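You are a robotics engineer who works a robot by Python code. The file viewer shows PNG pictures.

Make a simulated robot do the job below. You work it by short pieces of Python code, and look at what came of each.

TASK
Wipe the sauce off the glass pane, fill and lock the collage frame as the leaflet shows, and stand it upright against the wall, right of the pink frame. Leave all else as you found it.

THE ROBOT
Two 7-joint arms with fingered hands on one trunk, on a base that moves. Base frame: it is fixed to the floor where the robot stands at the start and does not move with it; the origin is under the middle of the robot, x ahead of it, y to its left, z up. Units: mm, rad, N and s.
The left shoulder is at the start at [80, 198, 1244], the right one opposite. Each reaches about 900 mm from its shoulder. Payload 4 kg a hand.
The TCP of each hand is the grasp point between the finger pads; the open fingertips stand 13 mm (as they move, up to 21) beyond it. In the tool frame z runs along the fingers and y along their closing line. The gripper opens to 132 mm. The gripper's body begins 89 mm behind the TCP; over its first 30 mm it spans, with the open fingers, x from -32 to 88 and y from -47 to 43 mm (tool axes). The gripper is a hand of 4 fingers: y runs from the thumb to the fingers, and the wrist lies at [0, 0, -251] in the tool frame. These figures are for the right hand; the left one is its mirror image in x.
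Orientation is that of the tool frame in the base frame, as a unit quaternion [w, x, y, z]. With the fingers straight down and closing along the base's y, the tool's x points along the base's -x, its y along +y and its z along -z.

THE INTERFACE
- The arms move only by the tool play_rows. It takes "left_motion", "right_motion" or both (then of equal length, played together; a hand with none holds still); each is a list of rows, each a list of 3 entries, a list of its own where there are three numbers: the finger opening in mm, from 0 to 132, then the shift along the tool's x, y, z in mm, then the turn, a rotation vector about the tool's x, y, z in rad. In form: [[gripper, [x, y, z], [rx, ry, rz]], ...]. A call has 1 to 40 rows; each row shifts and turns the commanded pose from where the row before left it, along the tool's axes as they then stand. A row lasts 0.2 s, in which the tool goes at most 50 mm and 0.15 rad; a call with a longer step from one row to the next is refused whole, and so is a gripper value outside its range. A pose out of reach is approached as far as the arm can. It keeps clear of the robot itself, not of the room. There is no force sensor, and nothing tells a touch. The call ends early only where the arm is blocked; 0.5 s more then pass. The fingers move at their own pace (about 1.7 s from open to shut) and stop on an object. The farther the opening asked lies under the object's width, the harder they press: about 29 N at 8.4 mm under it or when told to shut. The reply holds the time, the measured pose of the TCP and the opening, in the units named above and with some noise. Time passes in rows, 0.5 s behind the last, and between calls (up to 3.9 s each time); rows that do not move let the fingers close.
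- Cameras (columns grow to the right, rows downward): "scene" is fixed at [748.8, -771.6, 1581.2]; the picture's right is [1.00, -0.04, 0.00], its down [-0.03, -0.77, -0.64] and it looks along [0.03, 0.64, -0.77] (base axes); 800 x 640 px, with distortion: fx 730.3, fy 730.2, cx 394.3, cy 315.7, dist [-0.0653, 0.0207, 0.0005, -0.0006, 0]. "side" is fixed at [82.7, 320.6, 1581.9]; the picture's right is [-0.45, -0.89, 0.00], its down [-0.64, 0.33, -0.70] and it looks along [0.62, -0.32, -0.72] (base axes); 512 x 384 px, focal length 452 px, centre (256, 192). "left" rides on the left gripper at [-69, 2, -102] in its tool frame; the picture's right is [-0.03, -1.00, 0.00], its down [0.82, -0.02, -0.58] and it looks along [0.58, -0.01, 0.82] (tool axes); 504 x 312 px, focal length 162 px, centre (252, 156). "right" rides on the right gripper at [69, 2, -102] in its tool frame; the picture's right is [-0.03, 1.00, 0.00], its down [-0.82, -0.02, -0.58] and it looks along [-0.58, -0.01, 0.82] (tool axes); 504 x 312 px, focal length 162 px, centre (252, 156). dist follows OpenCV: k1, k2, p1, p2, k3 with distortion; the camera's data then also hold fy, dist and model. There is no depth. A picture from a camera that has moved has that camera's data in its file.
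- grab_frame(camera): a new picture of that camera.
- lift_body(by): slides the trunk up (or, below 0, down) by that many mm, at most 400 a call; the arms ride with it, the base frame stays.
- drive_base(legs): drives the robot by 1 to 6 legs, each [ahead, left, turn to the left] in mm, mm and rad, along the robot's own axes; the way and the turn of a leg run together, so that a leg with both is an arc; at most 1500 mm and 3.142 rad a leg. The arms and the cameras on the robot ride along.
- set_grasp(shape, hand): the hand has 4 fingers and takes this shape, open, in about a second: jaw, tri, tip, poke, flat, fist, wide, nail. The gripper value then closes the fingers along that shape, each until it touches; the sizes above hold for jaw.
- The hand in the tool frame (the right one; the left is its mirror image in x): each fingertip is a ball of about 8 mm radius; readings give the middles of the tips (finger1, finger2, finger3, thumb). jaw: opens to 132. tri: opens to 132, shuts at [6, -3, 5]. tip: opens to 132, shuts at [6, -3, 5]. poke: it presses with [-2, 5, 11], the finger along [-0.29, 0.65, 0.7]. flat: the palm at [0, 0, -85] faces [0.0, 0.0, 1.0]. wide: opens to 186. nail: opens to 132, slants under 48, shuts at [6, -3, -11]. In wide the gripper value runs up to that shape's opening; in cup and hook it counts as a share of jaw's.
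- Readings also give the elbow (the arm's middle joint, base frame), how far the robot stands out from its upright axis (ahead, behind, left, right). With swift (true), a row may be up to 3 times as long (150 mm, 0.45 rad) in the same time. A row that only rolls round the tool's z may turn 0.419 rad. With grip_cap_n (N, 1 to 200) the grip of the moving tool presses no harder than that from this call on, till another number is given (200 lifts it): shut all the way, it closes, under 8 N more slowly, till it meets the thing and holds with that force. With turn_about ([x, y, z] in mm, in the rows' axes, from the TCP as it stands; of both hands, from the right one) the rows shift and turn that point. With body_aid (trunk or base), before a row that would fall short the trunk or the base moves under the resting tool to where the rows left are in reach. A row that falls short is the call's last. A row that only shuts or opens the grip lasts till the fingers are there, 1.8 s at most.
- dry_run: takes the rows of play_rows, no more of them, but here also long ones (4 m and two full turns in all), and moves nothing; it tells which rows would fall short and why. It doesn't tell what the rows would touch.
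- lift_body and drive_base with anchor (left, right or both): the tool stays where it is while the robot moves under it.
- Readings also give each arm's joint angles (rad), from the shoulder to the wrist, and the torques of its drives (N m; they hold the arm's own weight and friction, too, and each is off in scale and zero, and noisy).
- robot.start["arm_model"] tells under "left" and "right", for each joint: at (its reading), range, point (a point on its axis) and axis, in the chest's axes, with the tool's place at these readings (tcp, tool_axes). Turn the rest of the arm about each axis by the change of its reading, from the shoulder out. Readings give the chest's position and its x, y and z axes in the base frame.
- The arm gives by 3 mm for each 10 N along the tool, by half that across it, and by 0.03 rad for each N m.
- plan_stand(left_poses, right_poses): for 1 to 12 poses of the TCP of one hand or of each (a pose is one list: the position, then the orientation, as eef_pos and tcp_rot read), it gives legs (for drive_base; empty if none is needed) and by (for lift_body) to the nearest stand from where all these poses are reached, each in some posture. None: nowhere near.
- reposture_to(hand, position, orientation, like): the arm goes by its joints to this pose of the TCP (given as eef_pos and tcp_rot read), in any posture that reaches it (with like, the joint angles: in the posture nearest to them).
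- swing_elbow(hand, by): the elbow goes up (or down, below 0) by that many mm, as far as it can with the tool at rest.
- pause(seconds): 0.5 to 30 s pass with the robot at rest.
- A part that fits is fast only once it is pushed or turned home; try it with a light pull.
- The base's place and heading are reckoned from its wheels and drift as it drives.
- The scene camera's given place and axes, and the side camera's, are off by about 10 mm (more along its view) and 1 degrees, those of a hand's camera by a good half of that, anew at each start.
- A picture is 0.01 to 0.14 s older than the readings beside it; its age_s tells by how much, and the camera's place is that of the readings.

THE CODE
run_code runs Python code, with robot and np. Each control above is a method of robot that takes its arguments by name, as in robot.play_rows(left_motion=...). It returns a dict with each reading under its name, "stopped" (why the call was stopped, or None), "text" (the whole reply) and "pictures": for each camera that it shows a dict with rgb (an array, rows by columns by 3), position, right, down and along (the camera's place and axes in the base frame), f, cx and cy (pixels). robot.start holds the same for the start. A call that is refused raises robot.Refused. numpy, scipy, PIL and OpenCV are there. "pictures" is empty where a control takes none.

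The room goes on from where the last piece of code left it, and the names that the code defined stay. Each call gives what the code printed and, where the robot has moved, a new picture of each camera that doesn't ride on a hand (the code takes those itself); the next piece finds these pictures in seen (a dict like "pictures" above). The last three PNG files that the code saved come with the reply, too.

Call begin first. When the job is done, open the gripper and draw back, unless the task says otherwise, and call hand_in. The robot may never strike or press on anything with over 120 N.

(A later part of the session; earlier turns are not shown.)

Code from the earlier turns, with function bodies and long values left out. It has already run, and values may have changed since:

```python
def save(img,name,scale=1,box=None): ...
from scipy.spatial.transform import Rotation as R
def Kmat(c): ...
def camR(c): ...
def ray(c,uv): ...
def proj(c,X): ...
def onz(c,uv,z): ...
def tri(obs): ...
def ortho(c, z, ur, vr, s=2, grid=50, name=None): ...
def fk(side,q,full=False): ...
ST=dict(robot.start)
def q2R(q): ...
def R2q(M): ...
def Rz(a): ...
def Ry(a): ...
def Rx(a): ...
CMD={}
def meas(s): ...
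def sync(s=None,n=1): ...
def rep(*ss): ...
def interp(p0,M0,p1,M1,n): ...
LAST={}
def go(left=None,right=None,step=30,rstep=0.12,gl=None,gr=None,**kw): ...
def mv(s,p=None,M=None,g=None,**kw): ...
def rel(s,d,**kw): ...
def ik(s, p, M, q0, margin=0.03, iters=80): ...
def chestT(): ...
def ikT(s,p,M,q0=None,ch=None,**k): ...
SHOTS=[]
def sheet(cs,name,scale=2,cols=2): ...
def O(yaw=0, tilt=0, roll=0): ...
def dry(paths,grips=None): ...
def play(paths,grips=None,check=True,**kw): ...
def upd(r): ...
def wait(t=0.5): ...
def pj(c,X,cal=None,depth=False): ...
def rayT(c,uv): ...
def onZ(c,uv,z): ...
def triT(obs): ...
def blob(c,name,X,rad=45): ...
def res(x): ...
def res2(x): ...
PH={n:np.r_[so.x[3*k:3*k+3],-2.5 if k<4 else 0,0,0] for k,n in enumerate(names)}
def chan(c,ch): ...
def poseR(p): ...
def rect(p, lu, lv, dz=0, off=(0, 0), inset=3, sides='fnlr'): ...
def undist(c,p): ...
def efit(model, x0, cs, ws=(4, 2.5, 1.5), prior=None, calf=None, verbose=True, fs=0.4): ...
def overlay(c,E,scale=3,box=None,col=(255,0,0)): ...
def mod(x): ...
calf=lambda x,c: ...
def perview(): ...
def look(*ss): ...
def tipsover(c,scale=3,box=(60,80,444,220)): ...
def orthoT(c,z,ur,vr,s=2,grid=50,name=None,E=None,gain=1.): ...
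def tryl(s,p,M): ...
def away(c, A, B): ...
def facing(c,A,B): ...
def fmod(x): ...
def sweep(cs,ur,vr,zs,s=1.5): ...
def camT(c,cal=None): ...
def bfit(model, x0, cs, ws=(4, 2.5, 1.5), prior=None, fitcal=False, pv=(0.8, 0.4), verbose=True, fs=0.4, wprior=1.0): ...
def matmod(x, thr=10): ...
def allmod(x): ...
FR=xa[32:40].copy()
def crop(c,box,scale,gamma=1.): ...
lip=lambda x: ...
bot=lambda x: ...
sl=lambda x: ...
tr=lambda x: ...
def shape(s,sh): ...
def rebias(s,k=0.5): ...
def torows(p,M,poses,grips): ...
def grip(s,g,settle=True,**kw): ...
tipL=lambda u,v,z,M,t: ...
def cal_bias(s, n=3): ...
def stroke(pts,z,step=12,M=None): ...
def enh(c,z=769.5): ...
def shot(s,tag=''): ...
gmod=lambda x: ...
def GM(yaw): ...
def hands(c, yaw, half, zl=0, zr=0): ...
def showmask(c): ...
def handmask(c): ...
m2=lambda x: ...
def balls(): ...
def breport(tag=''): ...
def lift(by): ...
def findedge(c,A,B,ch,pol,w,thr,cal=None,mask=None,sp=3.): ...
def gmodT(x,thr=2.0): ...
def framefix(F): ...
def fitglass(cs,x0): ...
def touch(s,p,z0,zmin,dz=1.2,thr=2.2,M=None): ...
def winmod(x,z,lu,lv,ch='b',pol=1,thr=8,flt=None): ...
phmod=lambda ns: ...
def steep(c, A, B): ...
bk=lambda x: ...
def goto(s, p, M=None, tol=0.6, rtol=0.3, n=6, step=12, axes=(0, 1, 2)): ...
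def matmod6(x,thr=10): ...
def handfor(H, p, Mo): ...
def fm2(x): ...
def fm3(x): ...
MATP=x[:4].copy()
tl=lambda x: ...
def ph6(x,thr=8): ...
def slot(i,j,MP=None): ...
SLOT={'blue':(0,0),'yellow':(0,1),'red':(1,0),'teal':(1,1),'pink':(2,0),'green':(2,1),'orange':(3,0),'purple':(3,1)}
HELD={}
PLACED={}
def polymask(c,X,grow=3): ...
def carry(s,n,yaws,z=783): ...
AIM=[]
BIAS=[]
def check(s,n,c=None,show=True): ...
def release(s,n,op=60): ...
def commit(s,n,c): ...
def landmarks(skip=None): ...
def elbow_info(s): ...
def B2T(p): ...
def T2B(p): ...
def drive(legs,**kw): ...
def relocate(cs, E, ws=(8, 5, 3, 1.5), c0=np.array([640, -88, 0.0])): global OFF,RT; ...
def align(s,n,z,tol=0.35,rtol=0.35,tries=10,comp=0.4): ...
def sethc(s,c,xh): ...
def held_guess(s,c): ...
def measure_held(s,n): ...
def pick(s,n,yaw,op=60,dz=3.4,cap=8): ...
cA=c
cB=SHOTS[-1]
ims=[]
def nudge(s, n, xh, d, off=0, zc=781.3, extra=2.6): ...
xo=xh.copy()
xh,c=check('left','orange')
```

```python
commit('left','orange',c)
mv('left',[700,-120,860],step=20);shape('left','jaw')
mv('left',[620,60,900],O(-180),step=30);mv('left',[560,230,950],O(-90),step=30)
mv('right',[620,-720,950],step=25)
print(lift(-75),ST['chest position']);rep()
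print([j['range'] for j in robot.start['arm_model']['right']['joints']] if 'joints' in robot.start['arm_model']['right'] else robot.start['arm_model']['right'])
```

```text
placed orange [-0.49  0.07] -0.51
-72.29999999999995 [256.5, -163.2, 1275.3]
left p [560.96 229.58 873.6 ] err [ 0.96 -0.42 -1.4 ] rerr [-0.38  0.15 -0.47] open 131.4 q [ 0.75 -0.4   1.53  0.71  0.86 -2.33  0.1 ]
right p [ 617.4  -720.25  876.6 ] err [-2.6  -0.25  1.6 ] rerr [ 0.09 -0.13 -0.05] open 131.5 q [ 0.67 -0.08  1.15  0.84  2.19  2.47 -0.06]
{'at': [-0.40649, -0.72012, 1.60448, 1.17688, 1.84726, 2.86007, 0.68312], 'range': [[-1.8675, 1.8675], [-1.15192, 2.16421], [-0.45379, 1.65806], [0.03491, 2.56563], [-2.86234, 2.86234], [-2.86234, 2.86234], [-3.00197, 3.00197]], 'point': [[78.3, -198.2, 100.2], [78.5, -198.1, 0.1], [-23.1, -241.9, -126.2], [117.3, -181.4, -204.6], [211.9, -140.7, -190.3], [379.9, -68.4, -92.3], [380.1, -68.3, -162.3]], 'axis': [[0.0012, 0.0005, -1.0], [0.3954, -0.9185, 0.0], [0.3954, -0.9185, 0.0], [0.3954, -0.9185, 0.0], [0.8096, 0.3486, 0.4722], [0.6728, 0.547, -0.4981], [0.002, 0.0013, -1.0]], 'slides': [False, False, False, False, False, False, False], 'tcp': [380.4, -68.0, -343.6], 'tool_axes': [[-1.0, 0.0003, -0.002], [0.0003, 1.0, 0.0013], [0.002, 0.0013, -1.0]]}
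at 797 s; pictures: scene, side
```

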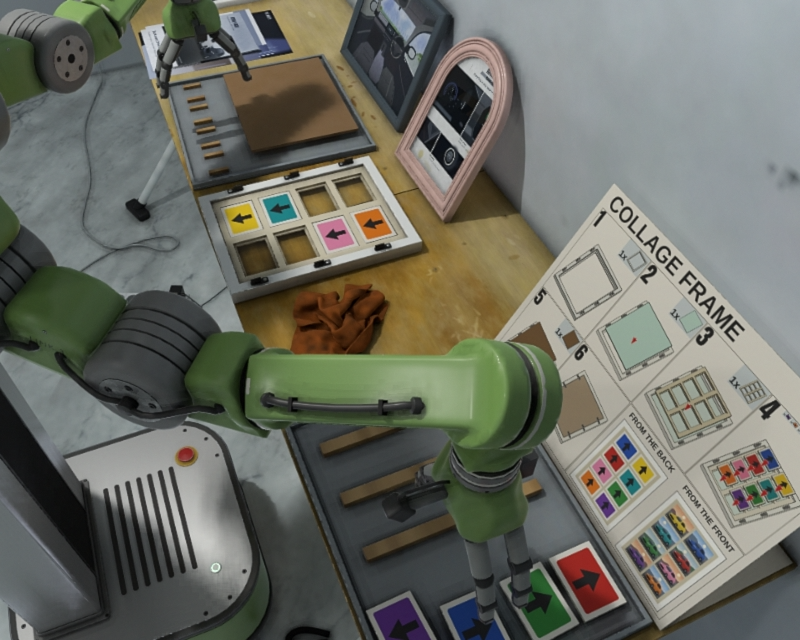

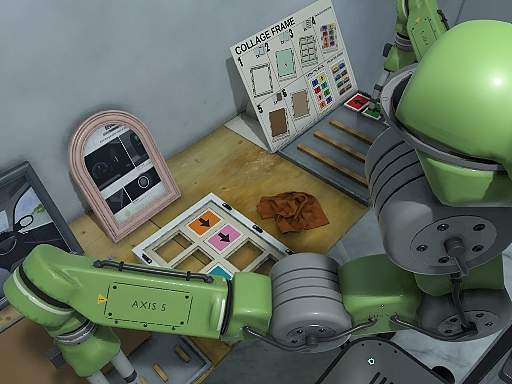

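```python
def chain(s,poses,q0=None,ch=None):
    q=np.array(ST[s+'_joint angles'] if q0 is None else q0);p0,M0=CMD[s] if q0 is None else poses[0];out=[]
    for p,M in poses:
        p=np.array(p,float);n=max(2,int(np.linalg.norm(p-p0)/40),int(R.from_matrix(M0.T@M).magnitude()/0.2));w=0
        for pp,MM in interp(p0,M0,p,M,n):
            q,e=ikT(s,pp,MM,q,ch);w=max(w,e)
        out.append((q.copy(),w));p0,M0=p,M
    return out
for n in ('red','green','blue','purple'):
    t=slot(*SLOT[n]);P=PH[n][:2]
    for y0,dy in ((-90,180),(0,180),(0,-180),(90,-180),(-90,0),(0,0),(90,0)):
        if (n=='purple')!=(dy==0): continue
        r=chain('right',[([*P,772],O(y0)),([*((P+t[:2])/2),822],O(y0+dy/2)),([*t[:2],781],O(y0+dy))])
        print(n,y0,dy,[(round(w),np.round(q[[0,1,4,5,6]],2)) for q,w in (r[0],r[2])])
cs=[tryl('right',[590,-770,830],O(0)),tryl('right',[540,-760,820],O(-90)),tryl('right',[690,-775,830],O(-90))]
sheet([crop(c,(60,0,444,250),2.2,0.9) for c in cs if c],'a.png',1,2)
```

```text
red -90 180 [(0, array([0.61, 0.99, 2.64, 1.66, 2.03])), (0, array([-0.72,  0.05,  2.4 ,  2.15, -0.02]))]
red 0 180 [(0, array([0.61, 0.98, 2.66, 1.62, 0.48])), (0, array([-0.72, -0.04,  2.49,  1.99, -1.5 ]))]
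red 0 -180 [(0, array([0.61, 0.98, 2.66, 1.62, 0.48])), (299, array([-0.28,  0.31,  1.98,  2.83,  2.97]))]
red 90 -180 [(0, array([ 0.61,  0.99,  2.68,  1.57, -1.07])), (0, array([-0.72,  0.35,  2.25,  2.37,  2.97]))]
green -90 180 [(0, array([0.68, 0.54, 2.49, 1.97, 1.81])), (0, array([-0.77,  0.72,  2.58,  1.81,  0.2 ]))]
green 0 180 [(0, array([0.68, 0.49, 2.53, 1.91, 0.28])), (0, array([-0.77,  0.71,  2.61,  1.74, -1.34]))]
green 0 -180 [(0, array([0.68, 0.49, 2.53, 1.91, 0.28])), (342, array([-0.45,  0.79,  1.9 ,  2.83,  2.97]))]
green 90 -180 [(0, array([ 0.68,  0.46,  2.57,  1.81, -1.25])), (58, array([-0.74,  0.66,  2.31,  2.31,  2.97]))]
blue -90 180 [(0, array([0.78, 0.24, 2.4 , 2.14, 1.62])), (0, array([-0.83, -0.18,  2.36,  2.21,  0.05]))]
blue 0 180 [(0, array([0.78, 0.16, 2.45, 2.05, 0.1 ])), (0, array([-0.83, -0.27,  2.44,  2.08, -1.45]))]
blue 0 -180 [(0, array([0.78, 0.16, 2.45, 2.05, 0.1 ])), (308, array([-0.19,  0.17,  2.08,  2.83,  2.97]))]
blue 90 -180 [(0, array([ 0.78,  0.1 ,  2.51,  1.93, -1.4 ])), (0, array([-0.83,  0.29,  2.14,  2.52,  2.97]))]
purple -90 0 [(0, array([ 0.85, -0.06,  2.33,  2.26,  1.48])), (75, array([-0.66,  1.  ,  2.42,  2.15,  2.97]))]
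purple 0 0 [(0, array([ 0.85, -0.17,  2.4 ,  2.14, -0.02])), (20, array([-0.69,  0.99,  2.61,  1.75,  1.74]))]
purple 90 0 [(0, array([ 0.85, -0.25,  2.48,  2.01, -1.52])), (22, array([-0.69,  1.03,  2.63,  1.71,  0.18]))]
at 804 s; pictures: scene, side, a.png
```

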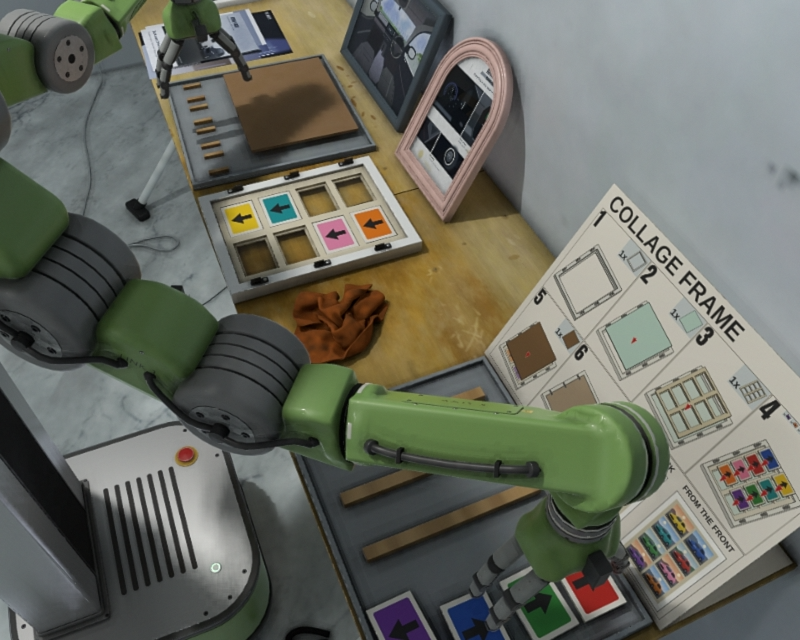

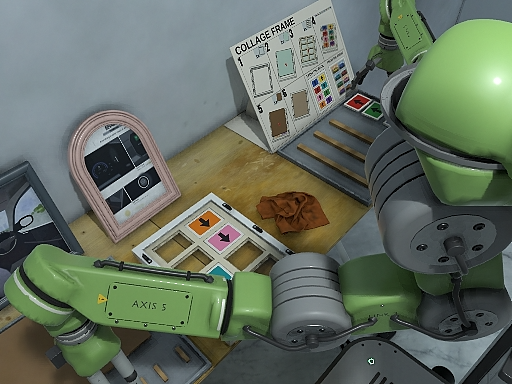

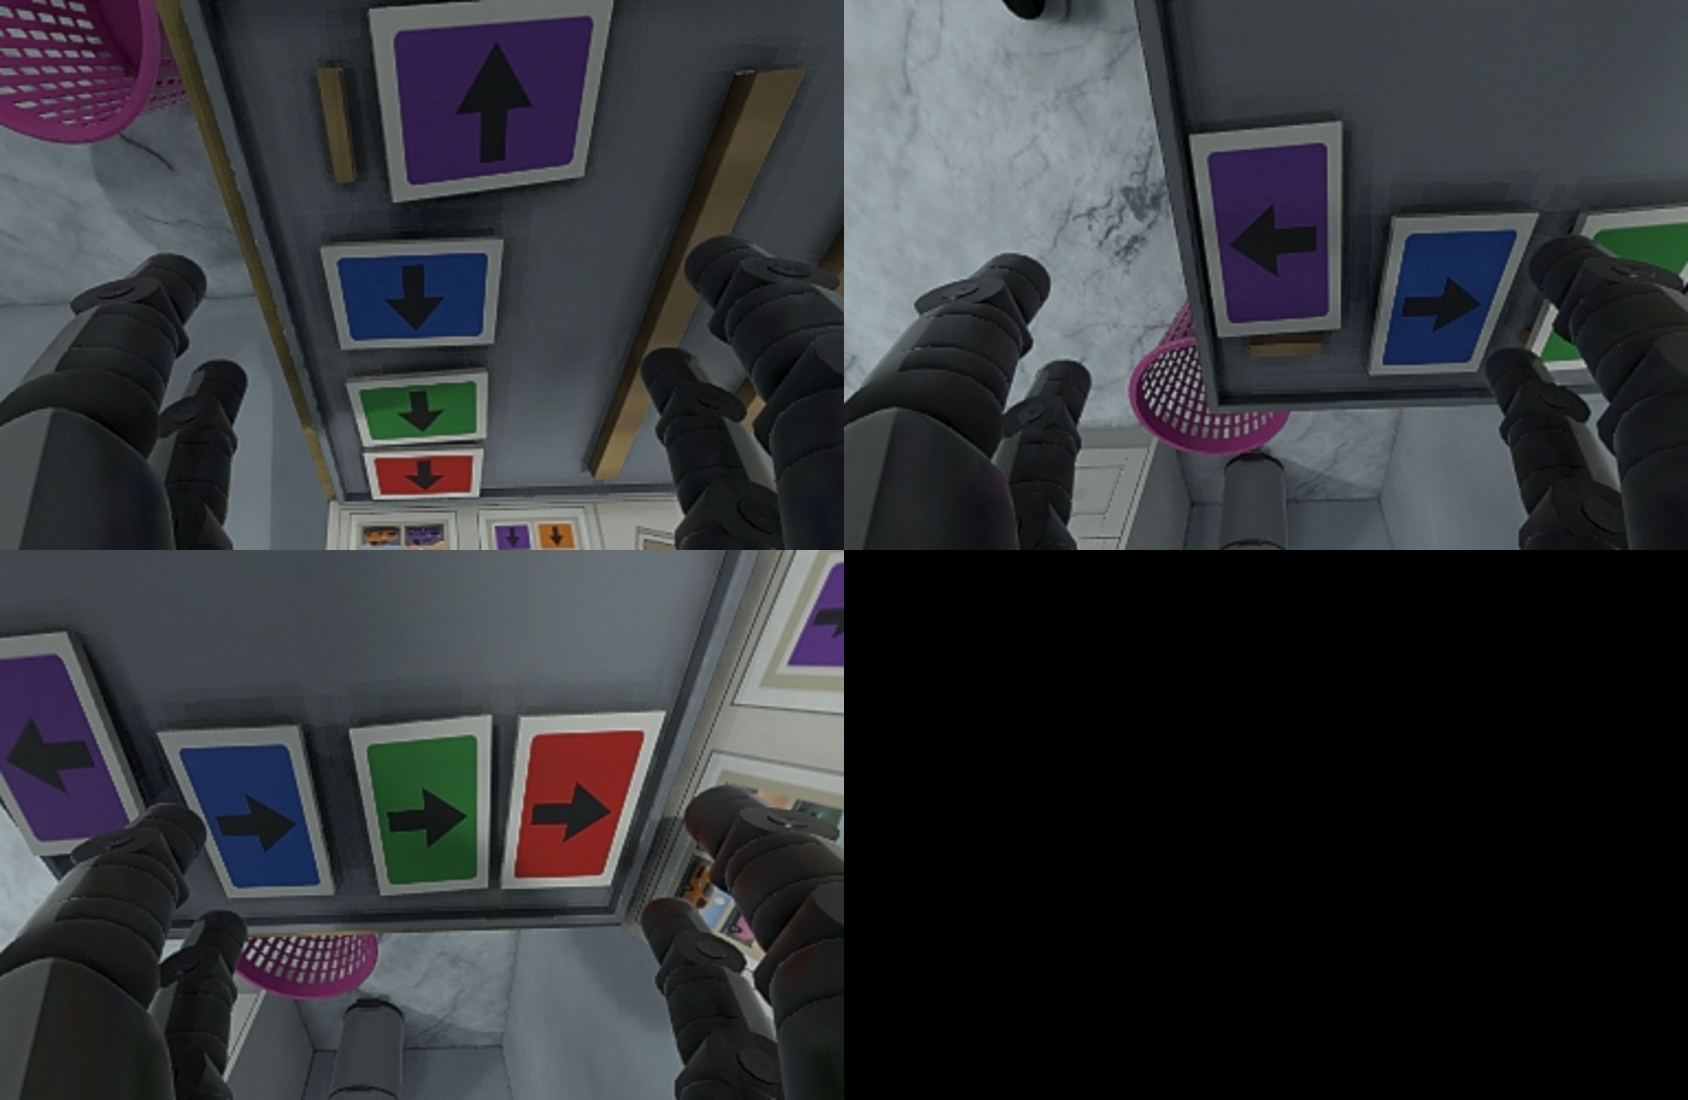

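```python
for n in ('red','green','blue'):
    x=bfit(lambda x:ph6(np.r_[x,0,0]),PH[n],[cs[2],cs[0]],ws=(5,3,1.5),verbose=False);print(n,x,PH[n]);PH[n]=np.r_[x[:2],PH[n][2],x[3]]
mv('right',[700,-770,830],O(0),g=84,step=25)
pick('right','red',0,op=84,dz=3.3,cap=8)
```

```text
red [ 746.72 -779.81  768.94    0.69] [ 747.19 -779.29  768.48    0.56]
green [ 683.85 -780.76  769.07    3.58] [ 684.43 -780.18  768.45    3.59]
blue [ 608.6  -781.4   769.01    0.55] [ 609.21 -780.67  768.4     0.62]
seen [ 747.79 -780.04    0.45] was [ 746.72 -779.81  768.48    0.69] goto (array([-0.4 ,  0.78,  0.1 ]), array([ 0.  ,  0.  , -0.22]), 5)
right p [ 746.05 -779.47  770.5 ] err [-1.74  0.57 -1.28] rerr [0.02 0.11 0.02] open 83.2 q [0.61 0.94 0.05 0.41 2.63 1.68 0.44]
grip 73.9
right p [ 746.14 -779.5   770.9 ] err [-1.65  0.54 -0.88] rerr [0.   0.   0.02] open 73.9 q [0.61 0.94 0.05 0.41 2.63 1.68 0.44]
at grip, in tool [-1.37 -1.72  1.  ] -0.21230981231348478
in hand [-0.15 -2.1   1.95] [-0.15 -0.17  0.11] open 73.9
{186: (161, 0.1)}
at 820 s; pictures: scene, side, a.png
```

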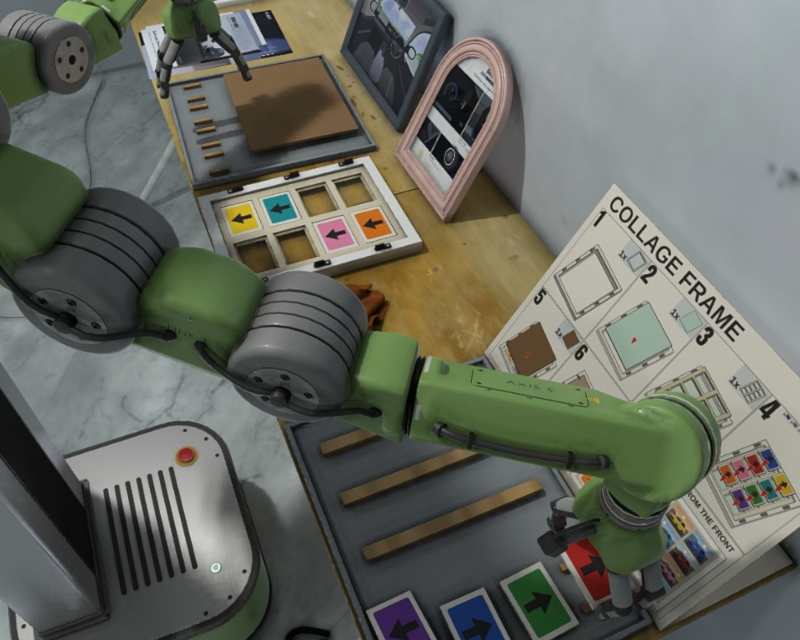

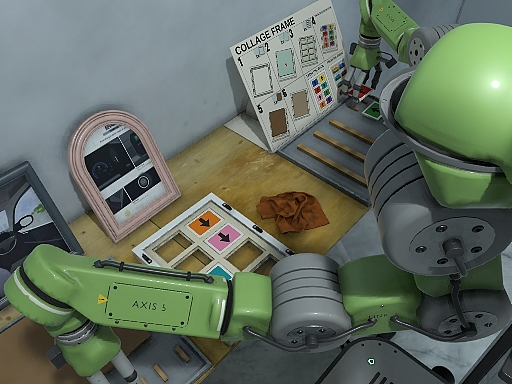

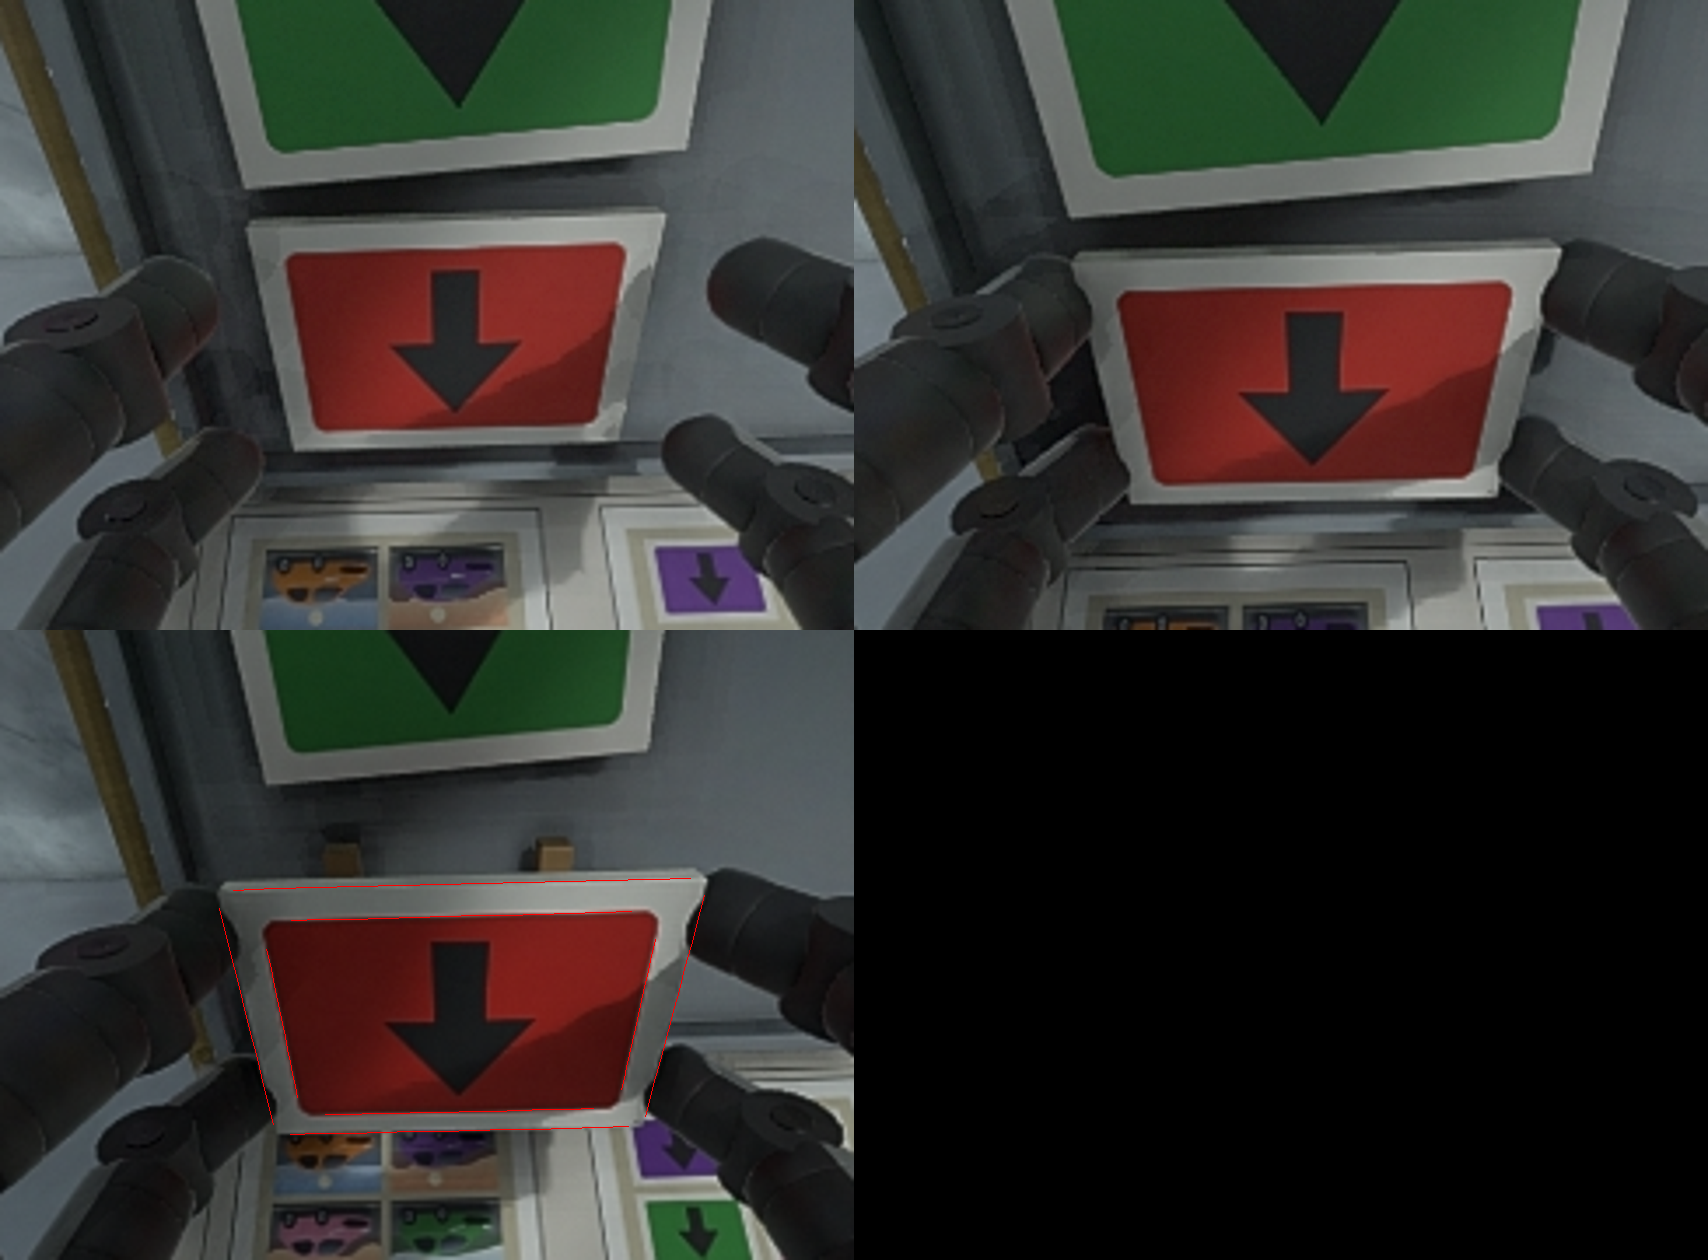

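```python
def carryR(n,y0,y1,z):
    s='right';t=slot(*SLOT[n]);H=HELD[s];M1=O(y1+MATP[3]);pt=t-M1@H[0]
    mv(s,[min(CMD[s][0][0],700),CMD[s][0][1]+20,828],step=15)
    mv(s,[690,-560,832],O(y0+(y1-y0)*0.4),step=25)
    mv(s,[690,-300,832],O(y0+(y1-y0)*0.8),step=25)
    mv(s,np.r_[pt[:2],822],M1,step=25)
    rebias(s,0.5);mv(s,np.r_[pt[:2],797],step=10);rebias(s,0.4)
    e,xh,c=measure_held(s,n)
    mv(s,np.r_[CMD[s][0][:2]-e[:2]*0.7,z],step=4)
    AIM.clear();BIAS.clear()
carryR('red',0,180,783)
e,xh,c=align('right','red',783,comp=0.0);rep('right')
sheet([overlay(c,ph6(xh)+landmarks(),3.5,(100,20,404,240))],'a.png',1,1)
```

```text
offset [-1.6  -0.54 -1.02] height 23.6 tilt [0.2  0.11] edges 6 0.49 | n 519 0.14
 offset [-0.95  0.93 -0.18] height 11.0 tilt [0.27 0.03] edges 7 0.38 | n 455 0.16
 offset [-1.31 -0.54 -0.49] height 9.9 tilt [0.28 0.06] edges 7 0.48 | n 449 0.16
 offset [-2.16 -0.04 -0.34] height 8.7 tilt [0.15 0.07] edges 6 0.47 | n 432 0.16
 offset [-1.96 -0.11 -0.32] height 8.8 tilt [0.21 0.07] edges 7 0.53 | n 439 0.16
 offset [-2.48 -0.13 -0.32] height 8.2 tilt [0.16 0.08] edges 6 0.45 | n 447 0.14
 offset [-2.1  -0.33 -0.43] height 8.9 tilt [0.15 0.07] edges 6 0.43 | n 461 0.16
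 offset [-1.7  -0.37 -0.33] height 9.3 tilt [0.23 0.07] edges 7 0.52 | n 462 0.17
 offset [-1.94 -0.06 -0.15] height 9.5 tilt [0.16 0.06] edges 6 0.41 | n 450 0.17
 offset [-1.68 -0.06 -0.11] height 9.8 tilt [0.15 0.04] edges 6 0.42 | n 463 0.18
 offset [ 3.88 -0.58  0.07] height 9.8 tilt [0.15 0.07] edges 6 0.45 | n 271 0.34
final [ 3.88 -0.58  0.07]
right p [ 617.13 -135.99  782.4 ] err [ 0.56  0.04 -0.6 ] rerr [-0.05  0.13  0.01] open 68.8 q [-0.71  0.01  0.93  0.74  2.44  2.06 -1.58]
at 845 s; pictures: scene, side, a.png
```

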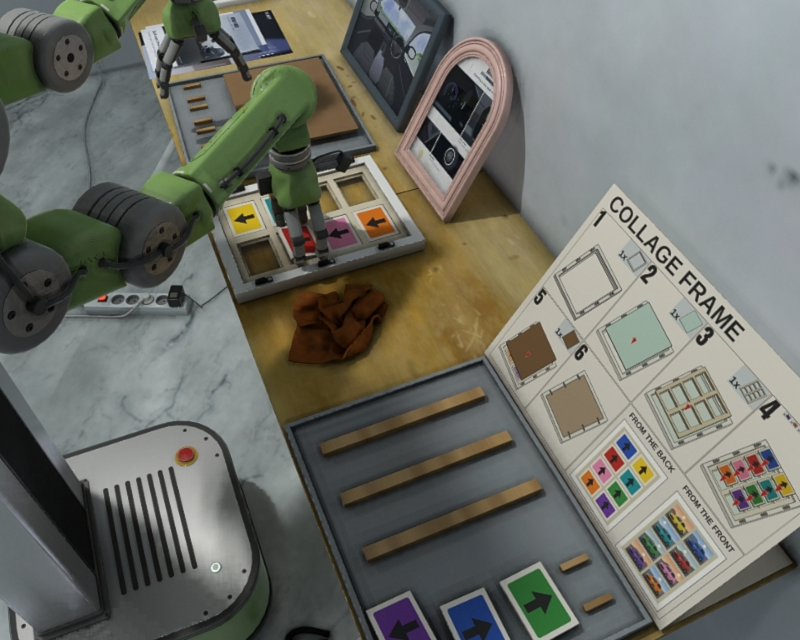

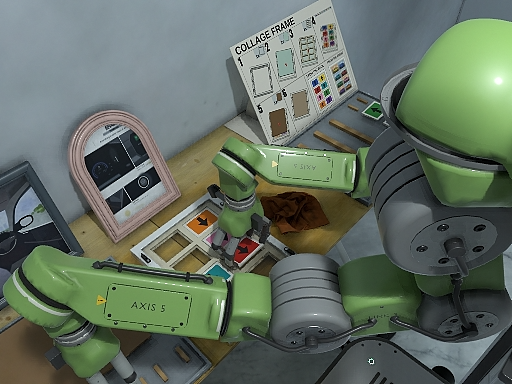

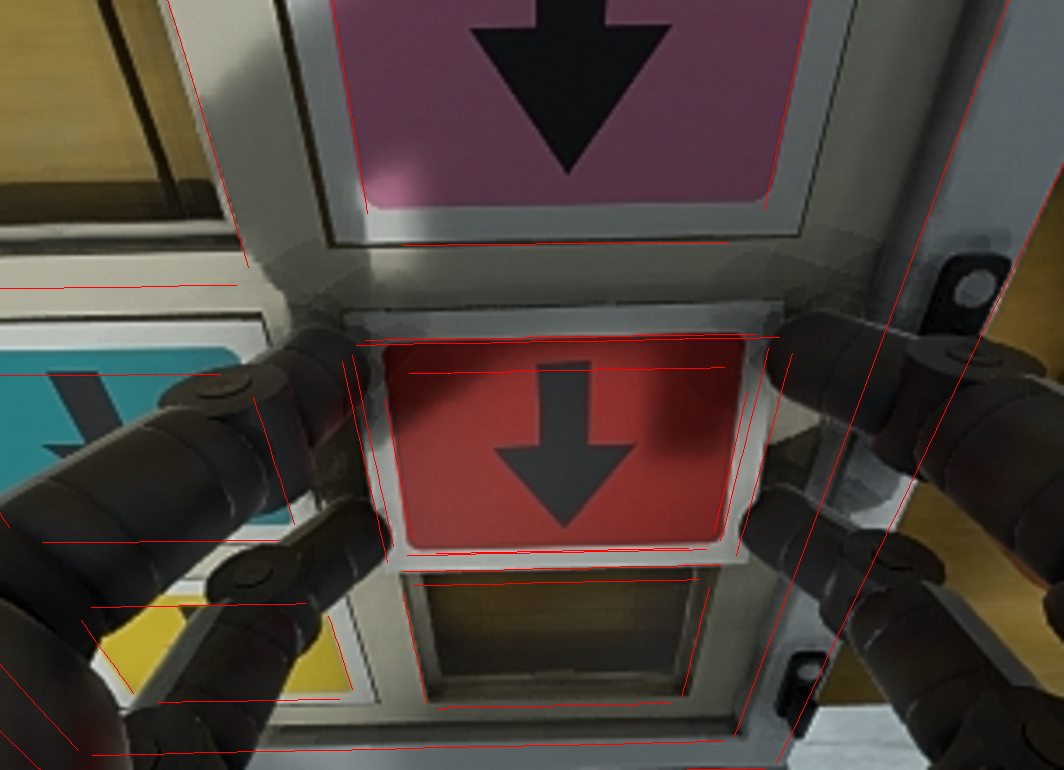

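```python
ids=list(range(len(SHOTS)-11,len(SHOTS)))
for i in ids: print(i,SHOTS[i]['tool'][0],np.round(np.array(SHOTS[i]['tips'])[:,1],1),np.round(np.array(SHOTS[i]['tips'])[:,2],1),SHOTS[i].get('dv'))
sheet([crop(SHOTS[i],(130,50,404,220),3,0.8) for i in (ids[0],ids[1],ids[2],ids[4],ids[8],ids[10])],'a.png',1,2)
```

```text
187 [ 608.95 -135.64  796.7 ] [ 41.4  43.9 -44.1 -41.9] [5.9 5.4 5.2 4.8] [-1.48 -1.08 -1.97 -0.16 -0.08 -0.29]
188 [ 612.43 -135.43  784.9 ] [ 41.4  42.2 -44.1 -41.9] [5.9 5.  5.2 4.8] [-1.48  0.51 -1.54 -0.14 -0.32 -0.18]
189 [ 613.01 -136.18  784.7 ] [ 41.4  43.7 -44.1 -41.9] [5.9 4.8 5.2 4.8] [-0.97 -0.57 -0.01 -0.26 -0.12 -0.24]
190 [ 613.89 -134.37  782.4 ] [ 41.4  43.7 -44.1 -41.9] [5.9 4.8 5.2 4.8] [-1.15  0.56 -2.2  -0.28 -0.12 -0.35]
191 [ 614.08 -134.44  782.3 ] [ 41.4  43.7 -44.1 -41.9] [5.9 4.8 5.2 4.8] [-1.12  0.74 -2.14 -0.3  -0.09 -0.38]
192 [ 615.44 -134.52  782.1 ] [ 41.4  43.7 -44.1 -41.9] [5.9 4.8 5.2 4.8] [-1.37  0.84  1.11 -0.26  0.1  -0.72]
193 [ 614.76 -135.76  783.2 ] [ 41.4  43.7 -44.1 -41.9] [5.9 4.8 5.2 4.8] [-1.48  1.98  0.43 -0.11  0.17 -0.75]
194 [ 616.09 -135.93  785.2 ] [ 41.4  43.7 -44.1 -41.9] [5.9 4.8 5.2 4.8] [-1.48  2.21  0.13 -0.17  0.47 -1.  ]
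195 [ 616.51 -135.66  785.7 ] [ 41.4  43.7 -44.1 -41.9] [5.9 4.8 5.2 4.8] [-1.44  2.49  0.26 -0.16  0.53 -1.06]
196 [ 616.51 -135.66  783.9 ] [ 41.4  43.7 -44.1 -41.9] [5.9 4.8 5.2 4.8] [-0.19  3.76  0.56 -0.09  0.43 -1.22]
197 [ 617.13 -135.99  782.4 ] [ 41.4  43.7 -44.1 -41.9] [5.9 4.8 5.2 4.8] [-1.62 -1.63 -1.19  1.24 -0.04 -0.83]
at 845 s; pictures: a.png
```

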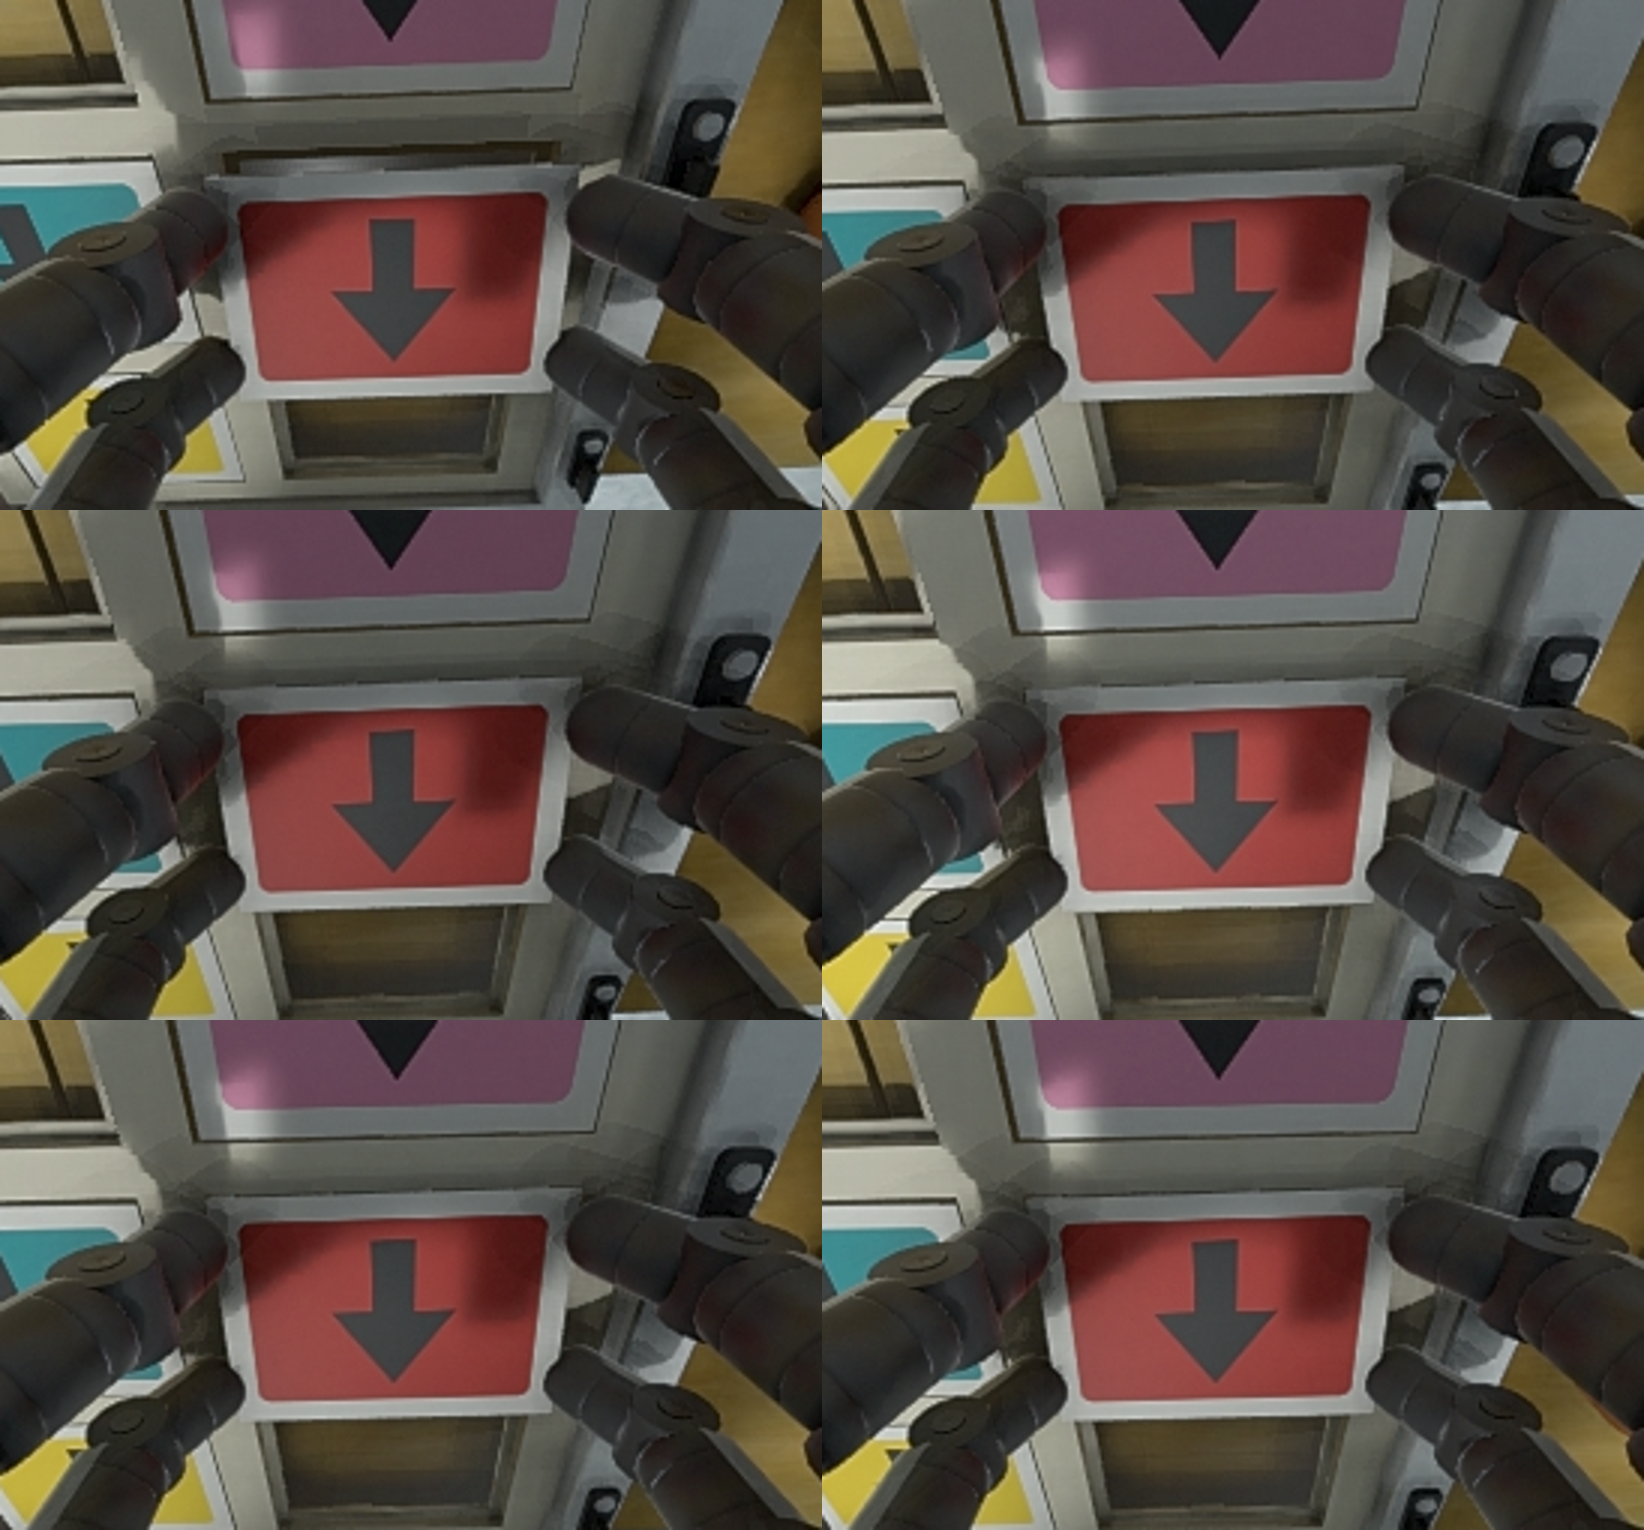

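```python
def shiftE(E,x,c0=None):
    c0=np.array([FR[0],FR[1],0.]) if c0 is None else c0;M=Rz(x[2]);t=c0+[x[0],x[1],0]
    return [(t+M@(e[0]-c0),t+M@(e[1]-c0))+tuple(e[2:]) for e in E]
def applyshift(x):
    global FR,MATP
    c0=np.array([FR[0],FR[1],0.]);M=Rz(x[2]);t=c0+[x[0],x[1],0]
    def f(p):
        p=np.array(p,float);p[:3]=t+M@(p[:3]-c0);p[3]+=x[2];return p
    FR=f(FR);MATP=f(MATP)
    for n in PLACED: PLACED[n]=f(PLACED[n])
c=SHOTS[-1];c['dv']=np.zeros(6)
t=slot(1,0);cor=np.array([t+[a*30+6,b*42,z] for a in (-1,1) for b in (-1,1) for z in (0,6)]);m0=c['mask'];c['mask']=m0|polymask(c,cor,3)
L=landmarks();xs=bfit(lambda x:shiftE(L,x),[6,0,0.],[c],ws=(6,4,2.5,1.5),pv=(0.8,0.3),verbose=True);c['mask']=m0;print(xs,c['dv'])
best=[]
for z in (769,772,775):
    xr=bfit(lambda x:ph6(x)[:4],[t[0]+6,t[1],z,0,0,0],[c],ws=(7,4,2,1.5),pv=None,verbose=False,prior=lambda x:x[4:6]/3);print(xr,np.median(np.abs(LAST['so'].fun)),len(LAST['so'].fun))
tn=shiftE([(t,t)],xs)[0][0];print('slot now',tn,'photo-slot',xr[:3]-tn,xr[3]-MATP[3]-xs[2])
sheet([overlay(c,ph6(xr)+shiftE(L,xs),3.5,(100,20,404,240))],'a.png',1,1)
```

```text
w 6 n 476 med 0.18
w 4 n 485 med 0.17
w 2.5 n 479 med 0.17
w 1.5 n 466 med 0.17
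[ 4.68 -1.55  0.85] [ 0.    0.04 -0.05  0.02 -0.15 -0.1 ]
[ 618.02 -136.59  776.27    0.52    3.44    0.42] 0.1639123197043233 74
[ 617.2  -136.45  776.28    0.66   10.95   -0.24] 0.12244581368831575 105
[ 617.2  -136.45  776.28    0.66   10.95   -0.24] 0.12247557190718084 105
slot now [ 614.85 -136.39  767.32] photo-slot [ 2.35 -0.06  8.96] 0.37143074946501586
at 845 s; pictures: a.png
```

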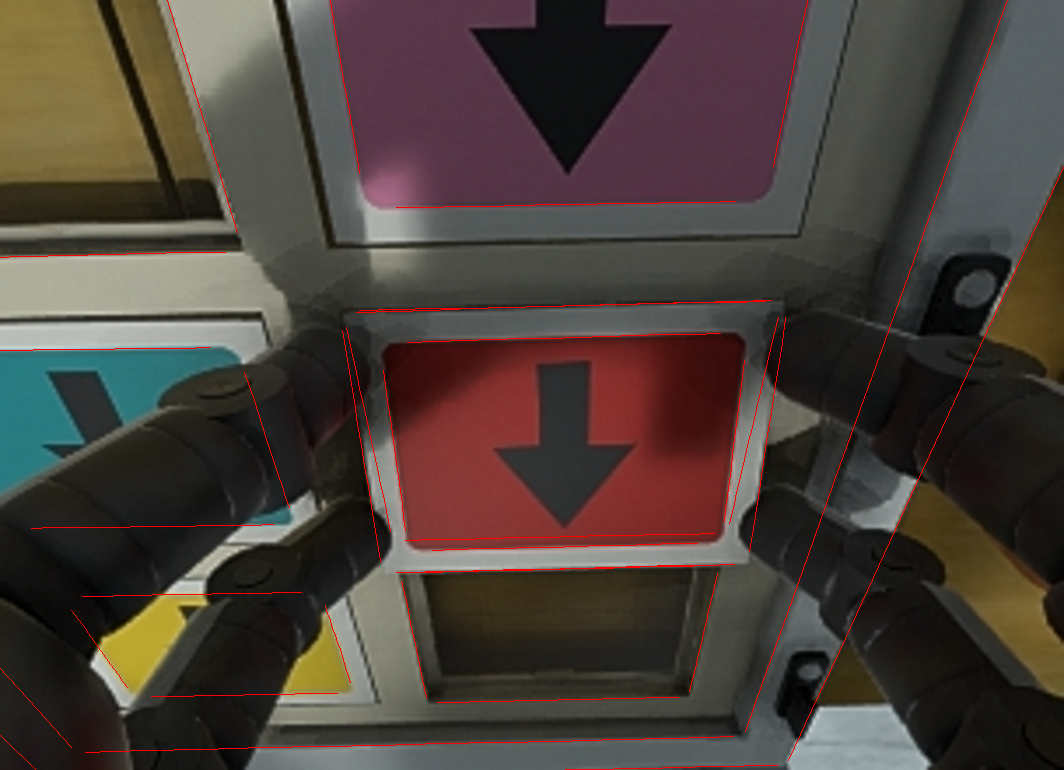

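```python
applyshift(xs)
p,M=CMD['right'];play({'right':[(p+[0,0,2.5],M),(p+[-1,0,3.5],M),(p+[-2,0,3.5],M),(p+[-2.2,0,2],M)]},check=False);rep('right')
xh=release('right','red',op=81)
```

```text
right p [ 616.58 -135.47  785.2 ] err [2.21 0.56 0.2 ] rerr [ 0.05 -0.01  0.12] open 69.1 q [-0.71  0.    0.93  0.74  2.44  2.07 -1.58]
red lies at [ 7.06 -1.12] height 3.3 yaw -0.78 tilt [1.34 3.98] sd [0.36 0.63 0.99 0.92 1.98 3.82] n 53
at 853 s; pictures: scene, side, a.png
```

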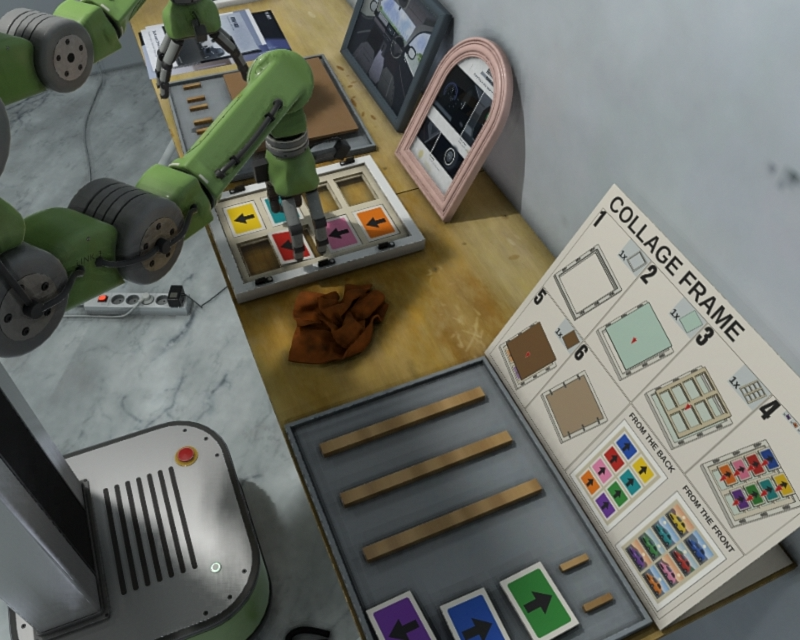

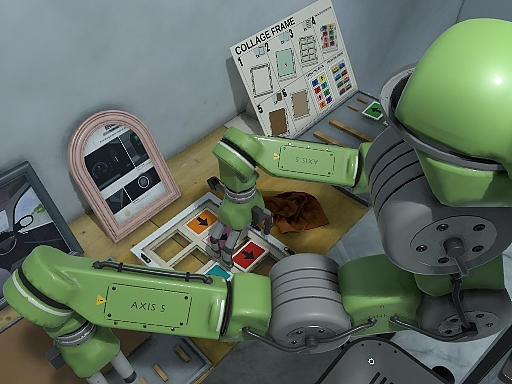

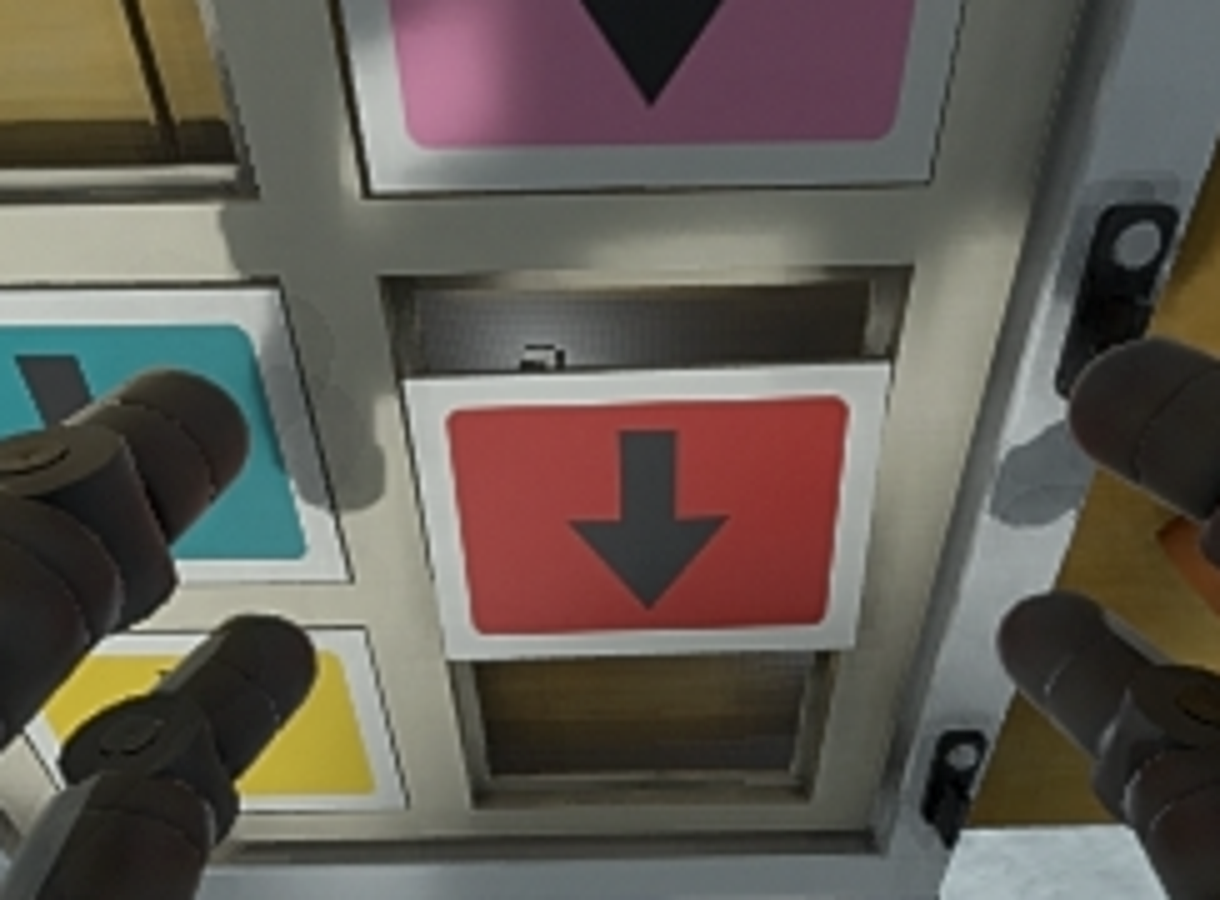

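```python
def locate(n,c,d0,show=False):
    t=slot(*SLOT[n]);best=None
    col=lambda x:[(p,q,'min',1,8) for p,q in rect(np.array(x[:6]),43.32,65.62,inset=5)]
    x=bfit(col,np.r_[t[:2]+d0,t[2]+2,MATP[3],0,0],[c],ws=(7,4,2,1.5),pv=None,verbose=False,prior=lambda x:x[4:6]/8)
    print(n,x[:3]-t,x[3]-MATP[3],x[4:],len(LAST['so'].fun),np.median(np.abs(LAST['so'].fun)));return x
xr=locate('red',SHOTS[-1],[-14,0])
rel('right',[-20,0,10],step=10);shape('right','poke');wait(0.5);print(ST['right_fingertips'])
nudge('right','red',xr,(1,0))
mv('right',[560,-136,812],step=10)
xh,c=check('right','red');sheet([crop(c,(100,0,404,220),3.5,0.9)],'a.png',1,1)
```

```text
red [-13.85  -0.66   4.1 ] 0.6447565873670308 [6.93 0.18] 118 0.11340191604503858
[[18.2, 9.9, -32.6], [-18.1, 10.7, -33.5], [-18.1, -10.2, -32.4], [-0.1, -0.3, 5.5]]
(array([-0.6 ,  0.46,  0.7 ]), array([-0.18,  0.03,  0.12]), 3)
right p [ 584.99 -136.71  781.9 ] err [ 0.74 -0.16  0.6 ] rerr [ 0.18  0.09 -0.24] open 0.0 q [-0.75 -0.11  0.98  0.83  2.43  2.1  -1.55]
red lies at [ 2.   -0.59] height 3.5 yaw 0.18 tilt [5.98 1.16] sd [0.31 1.12 1.31 0.57 2.15 7.96] n 81
at 868 s; pictures: scene, side, a.png
```

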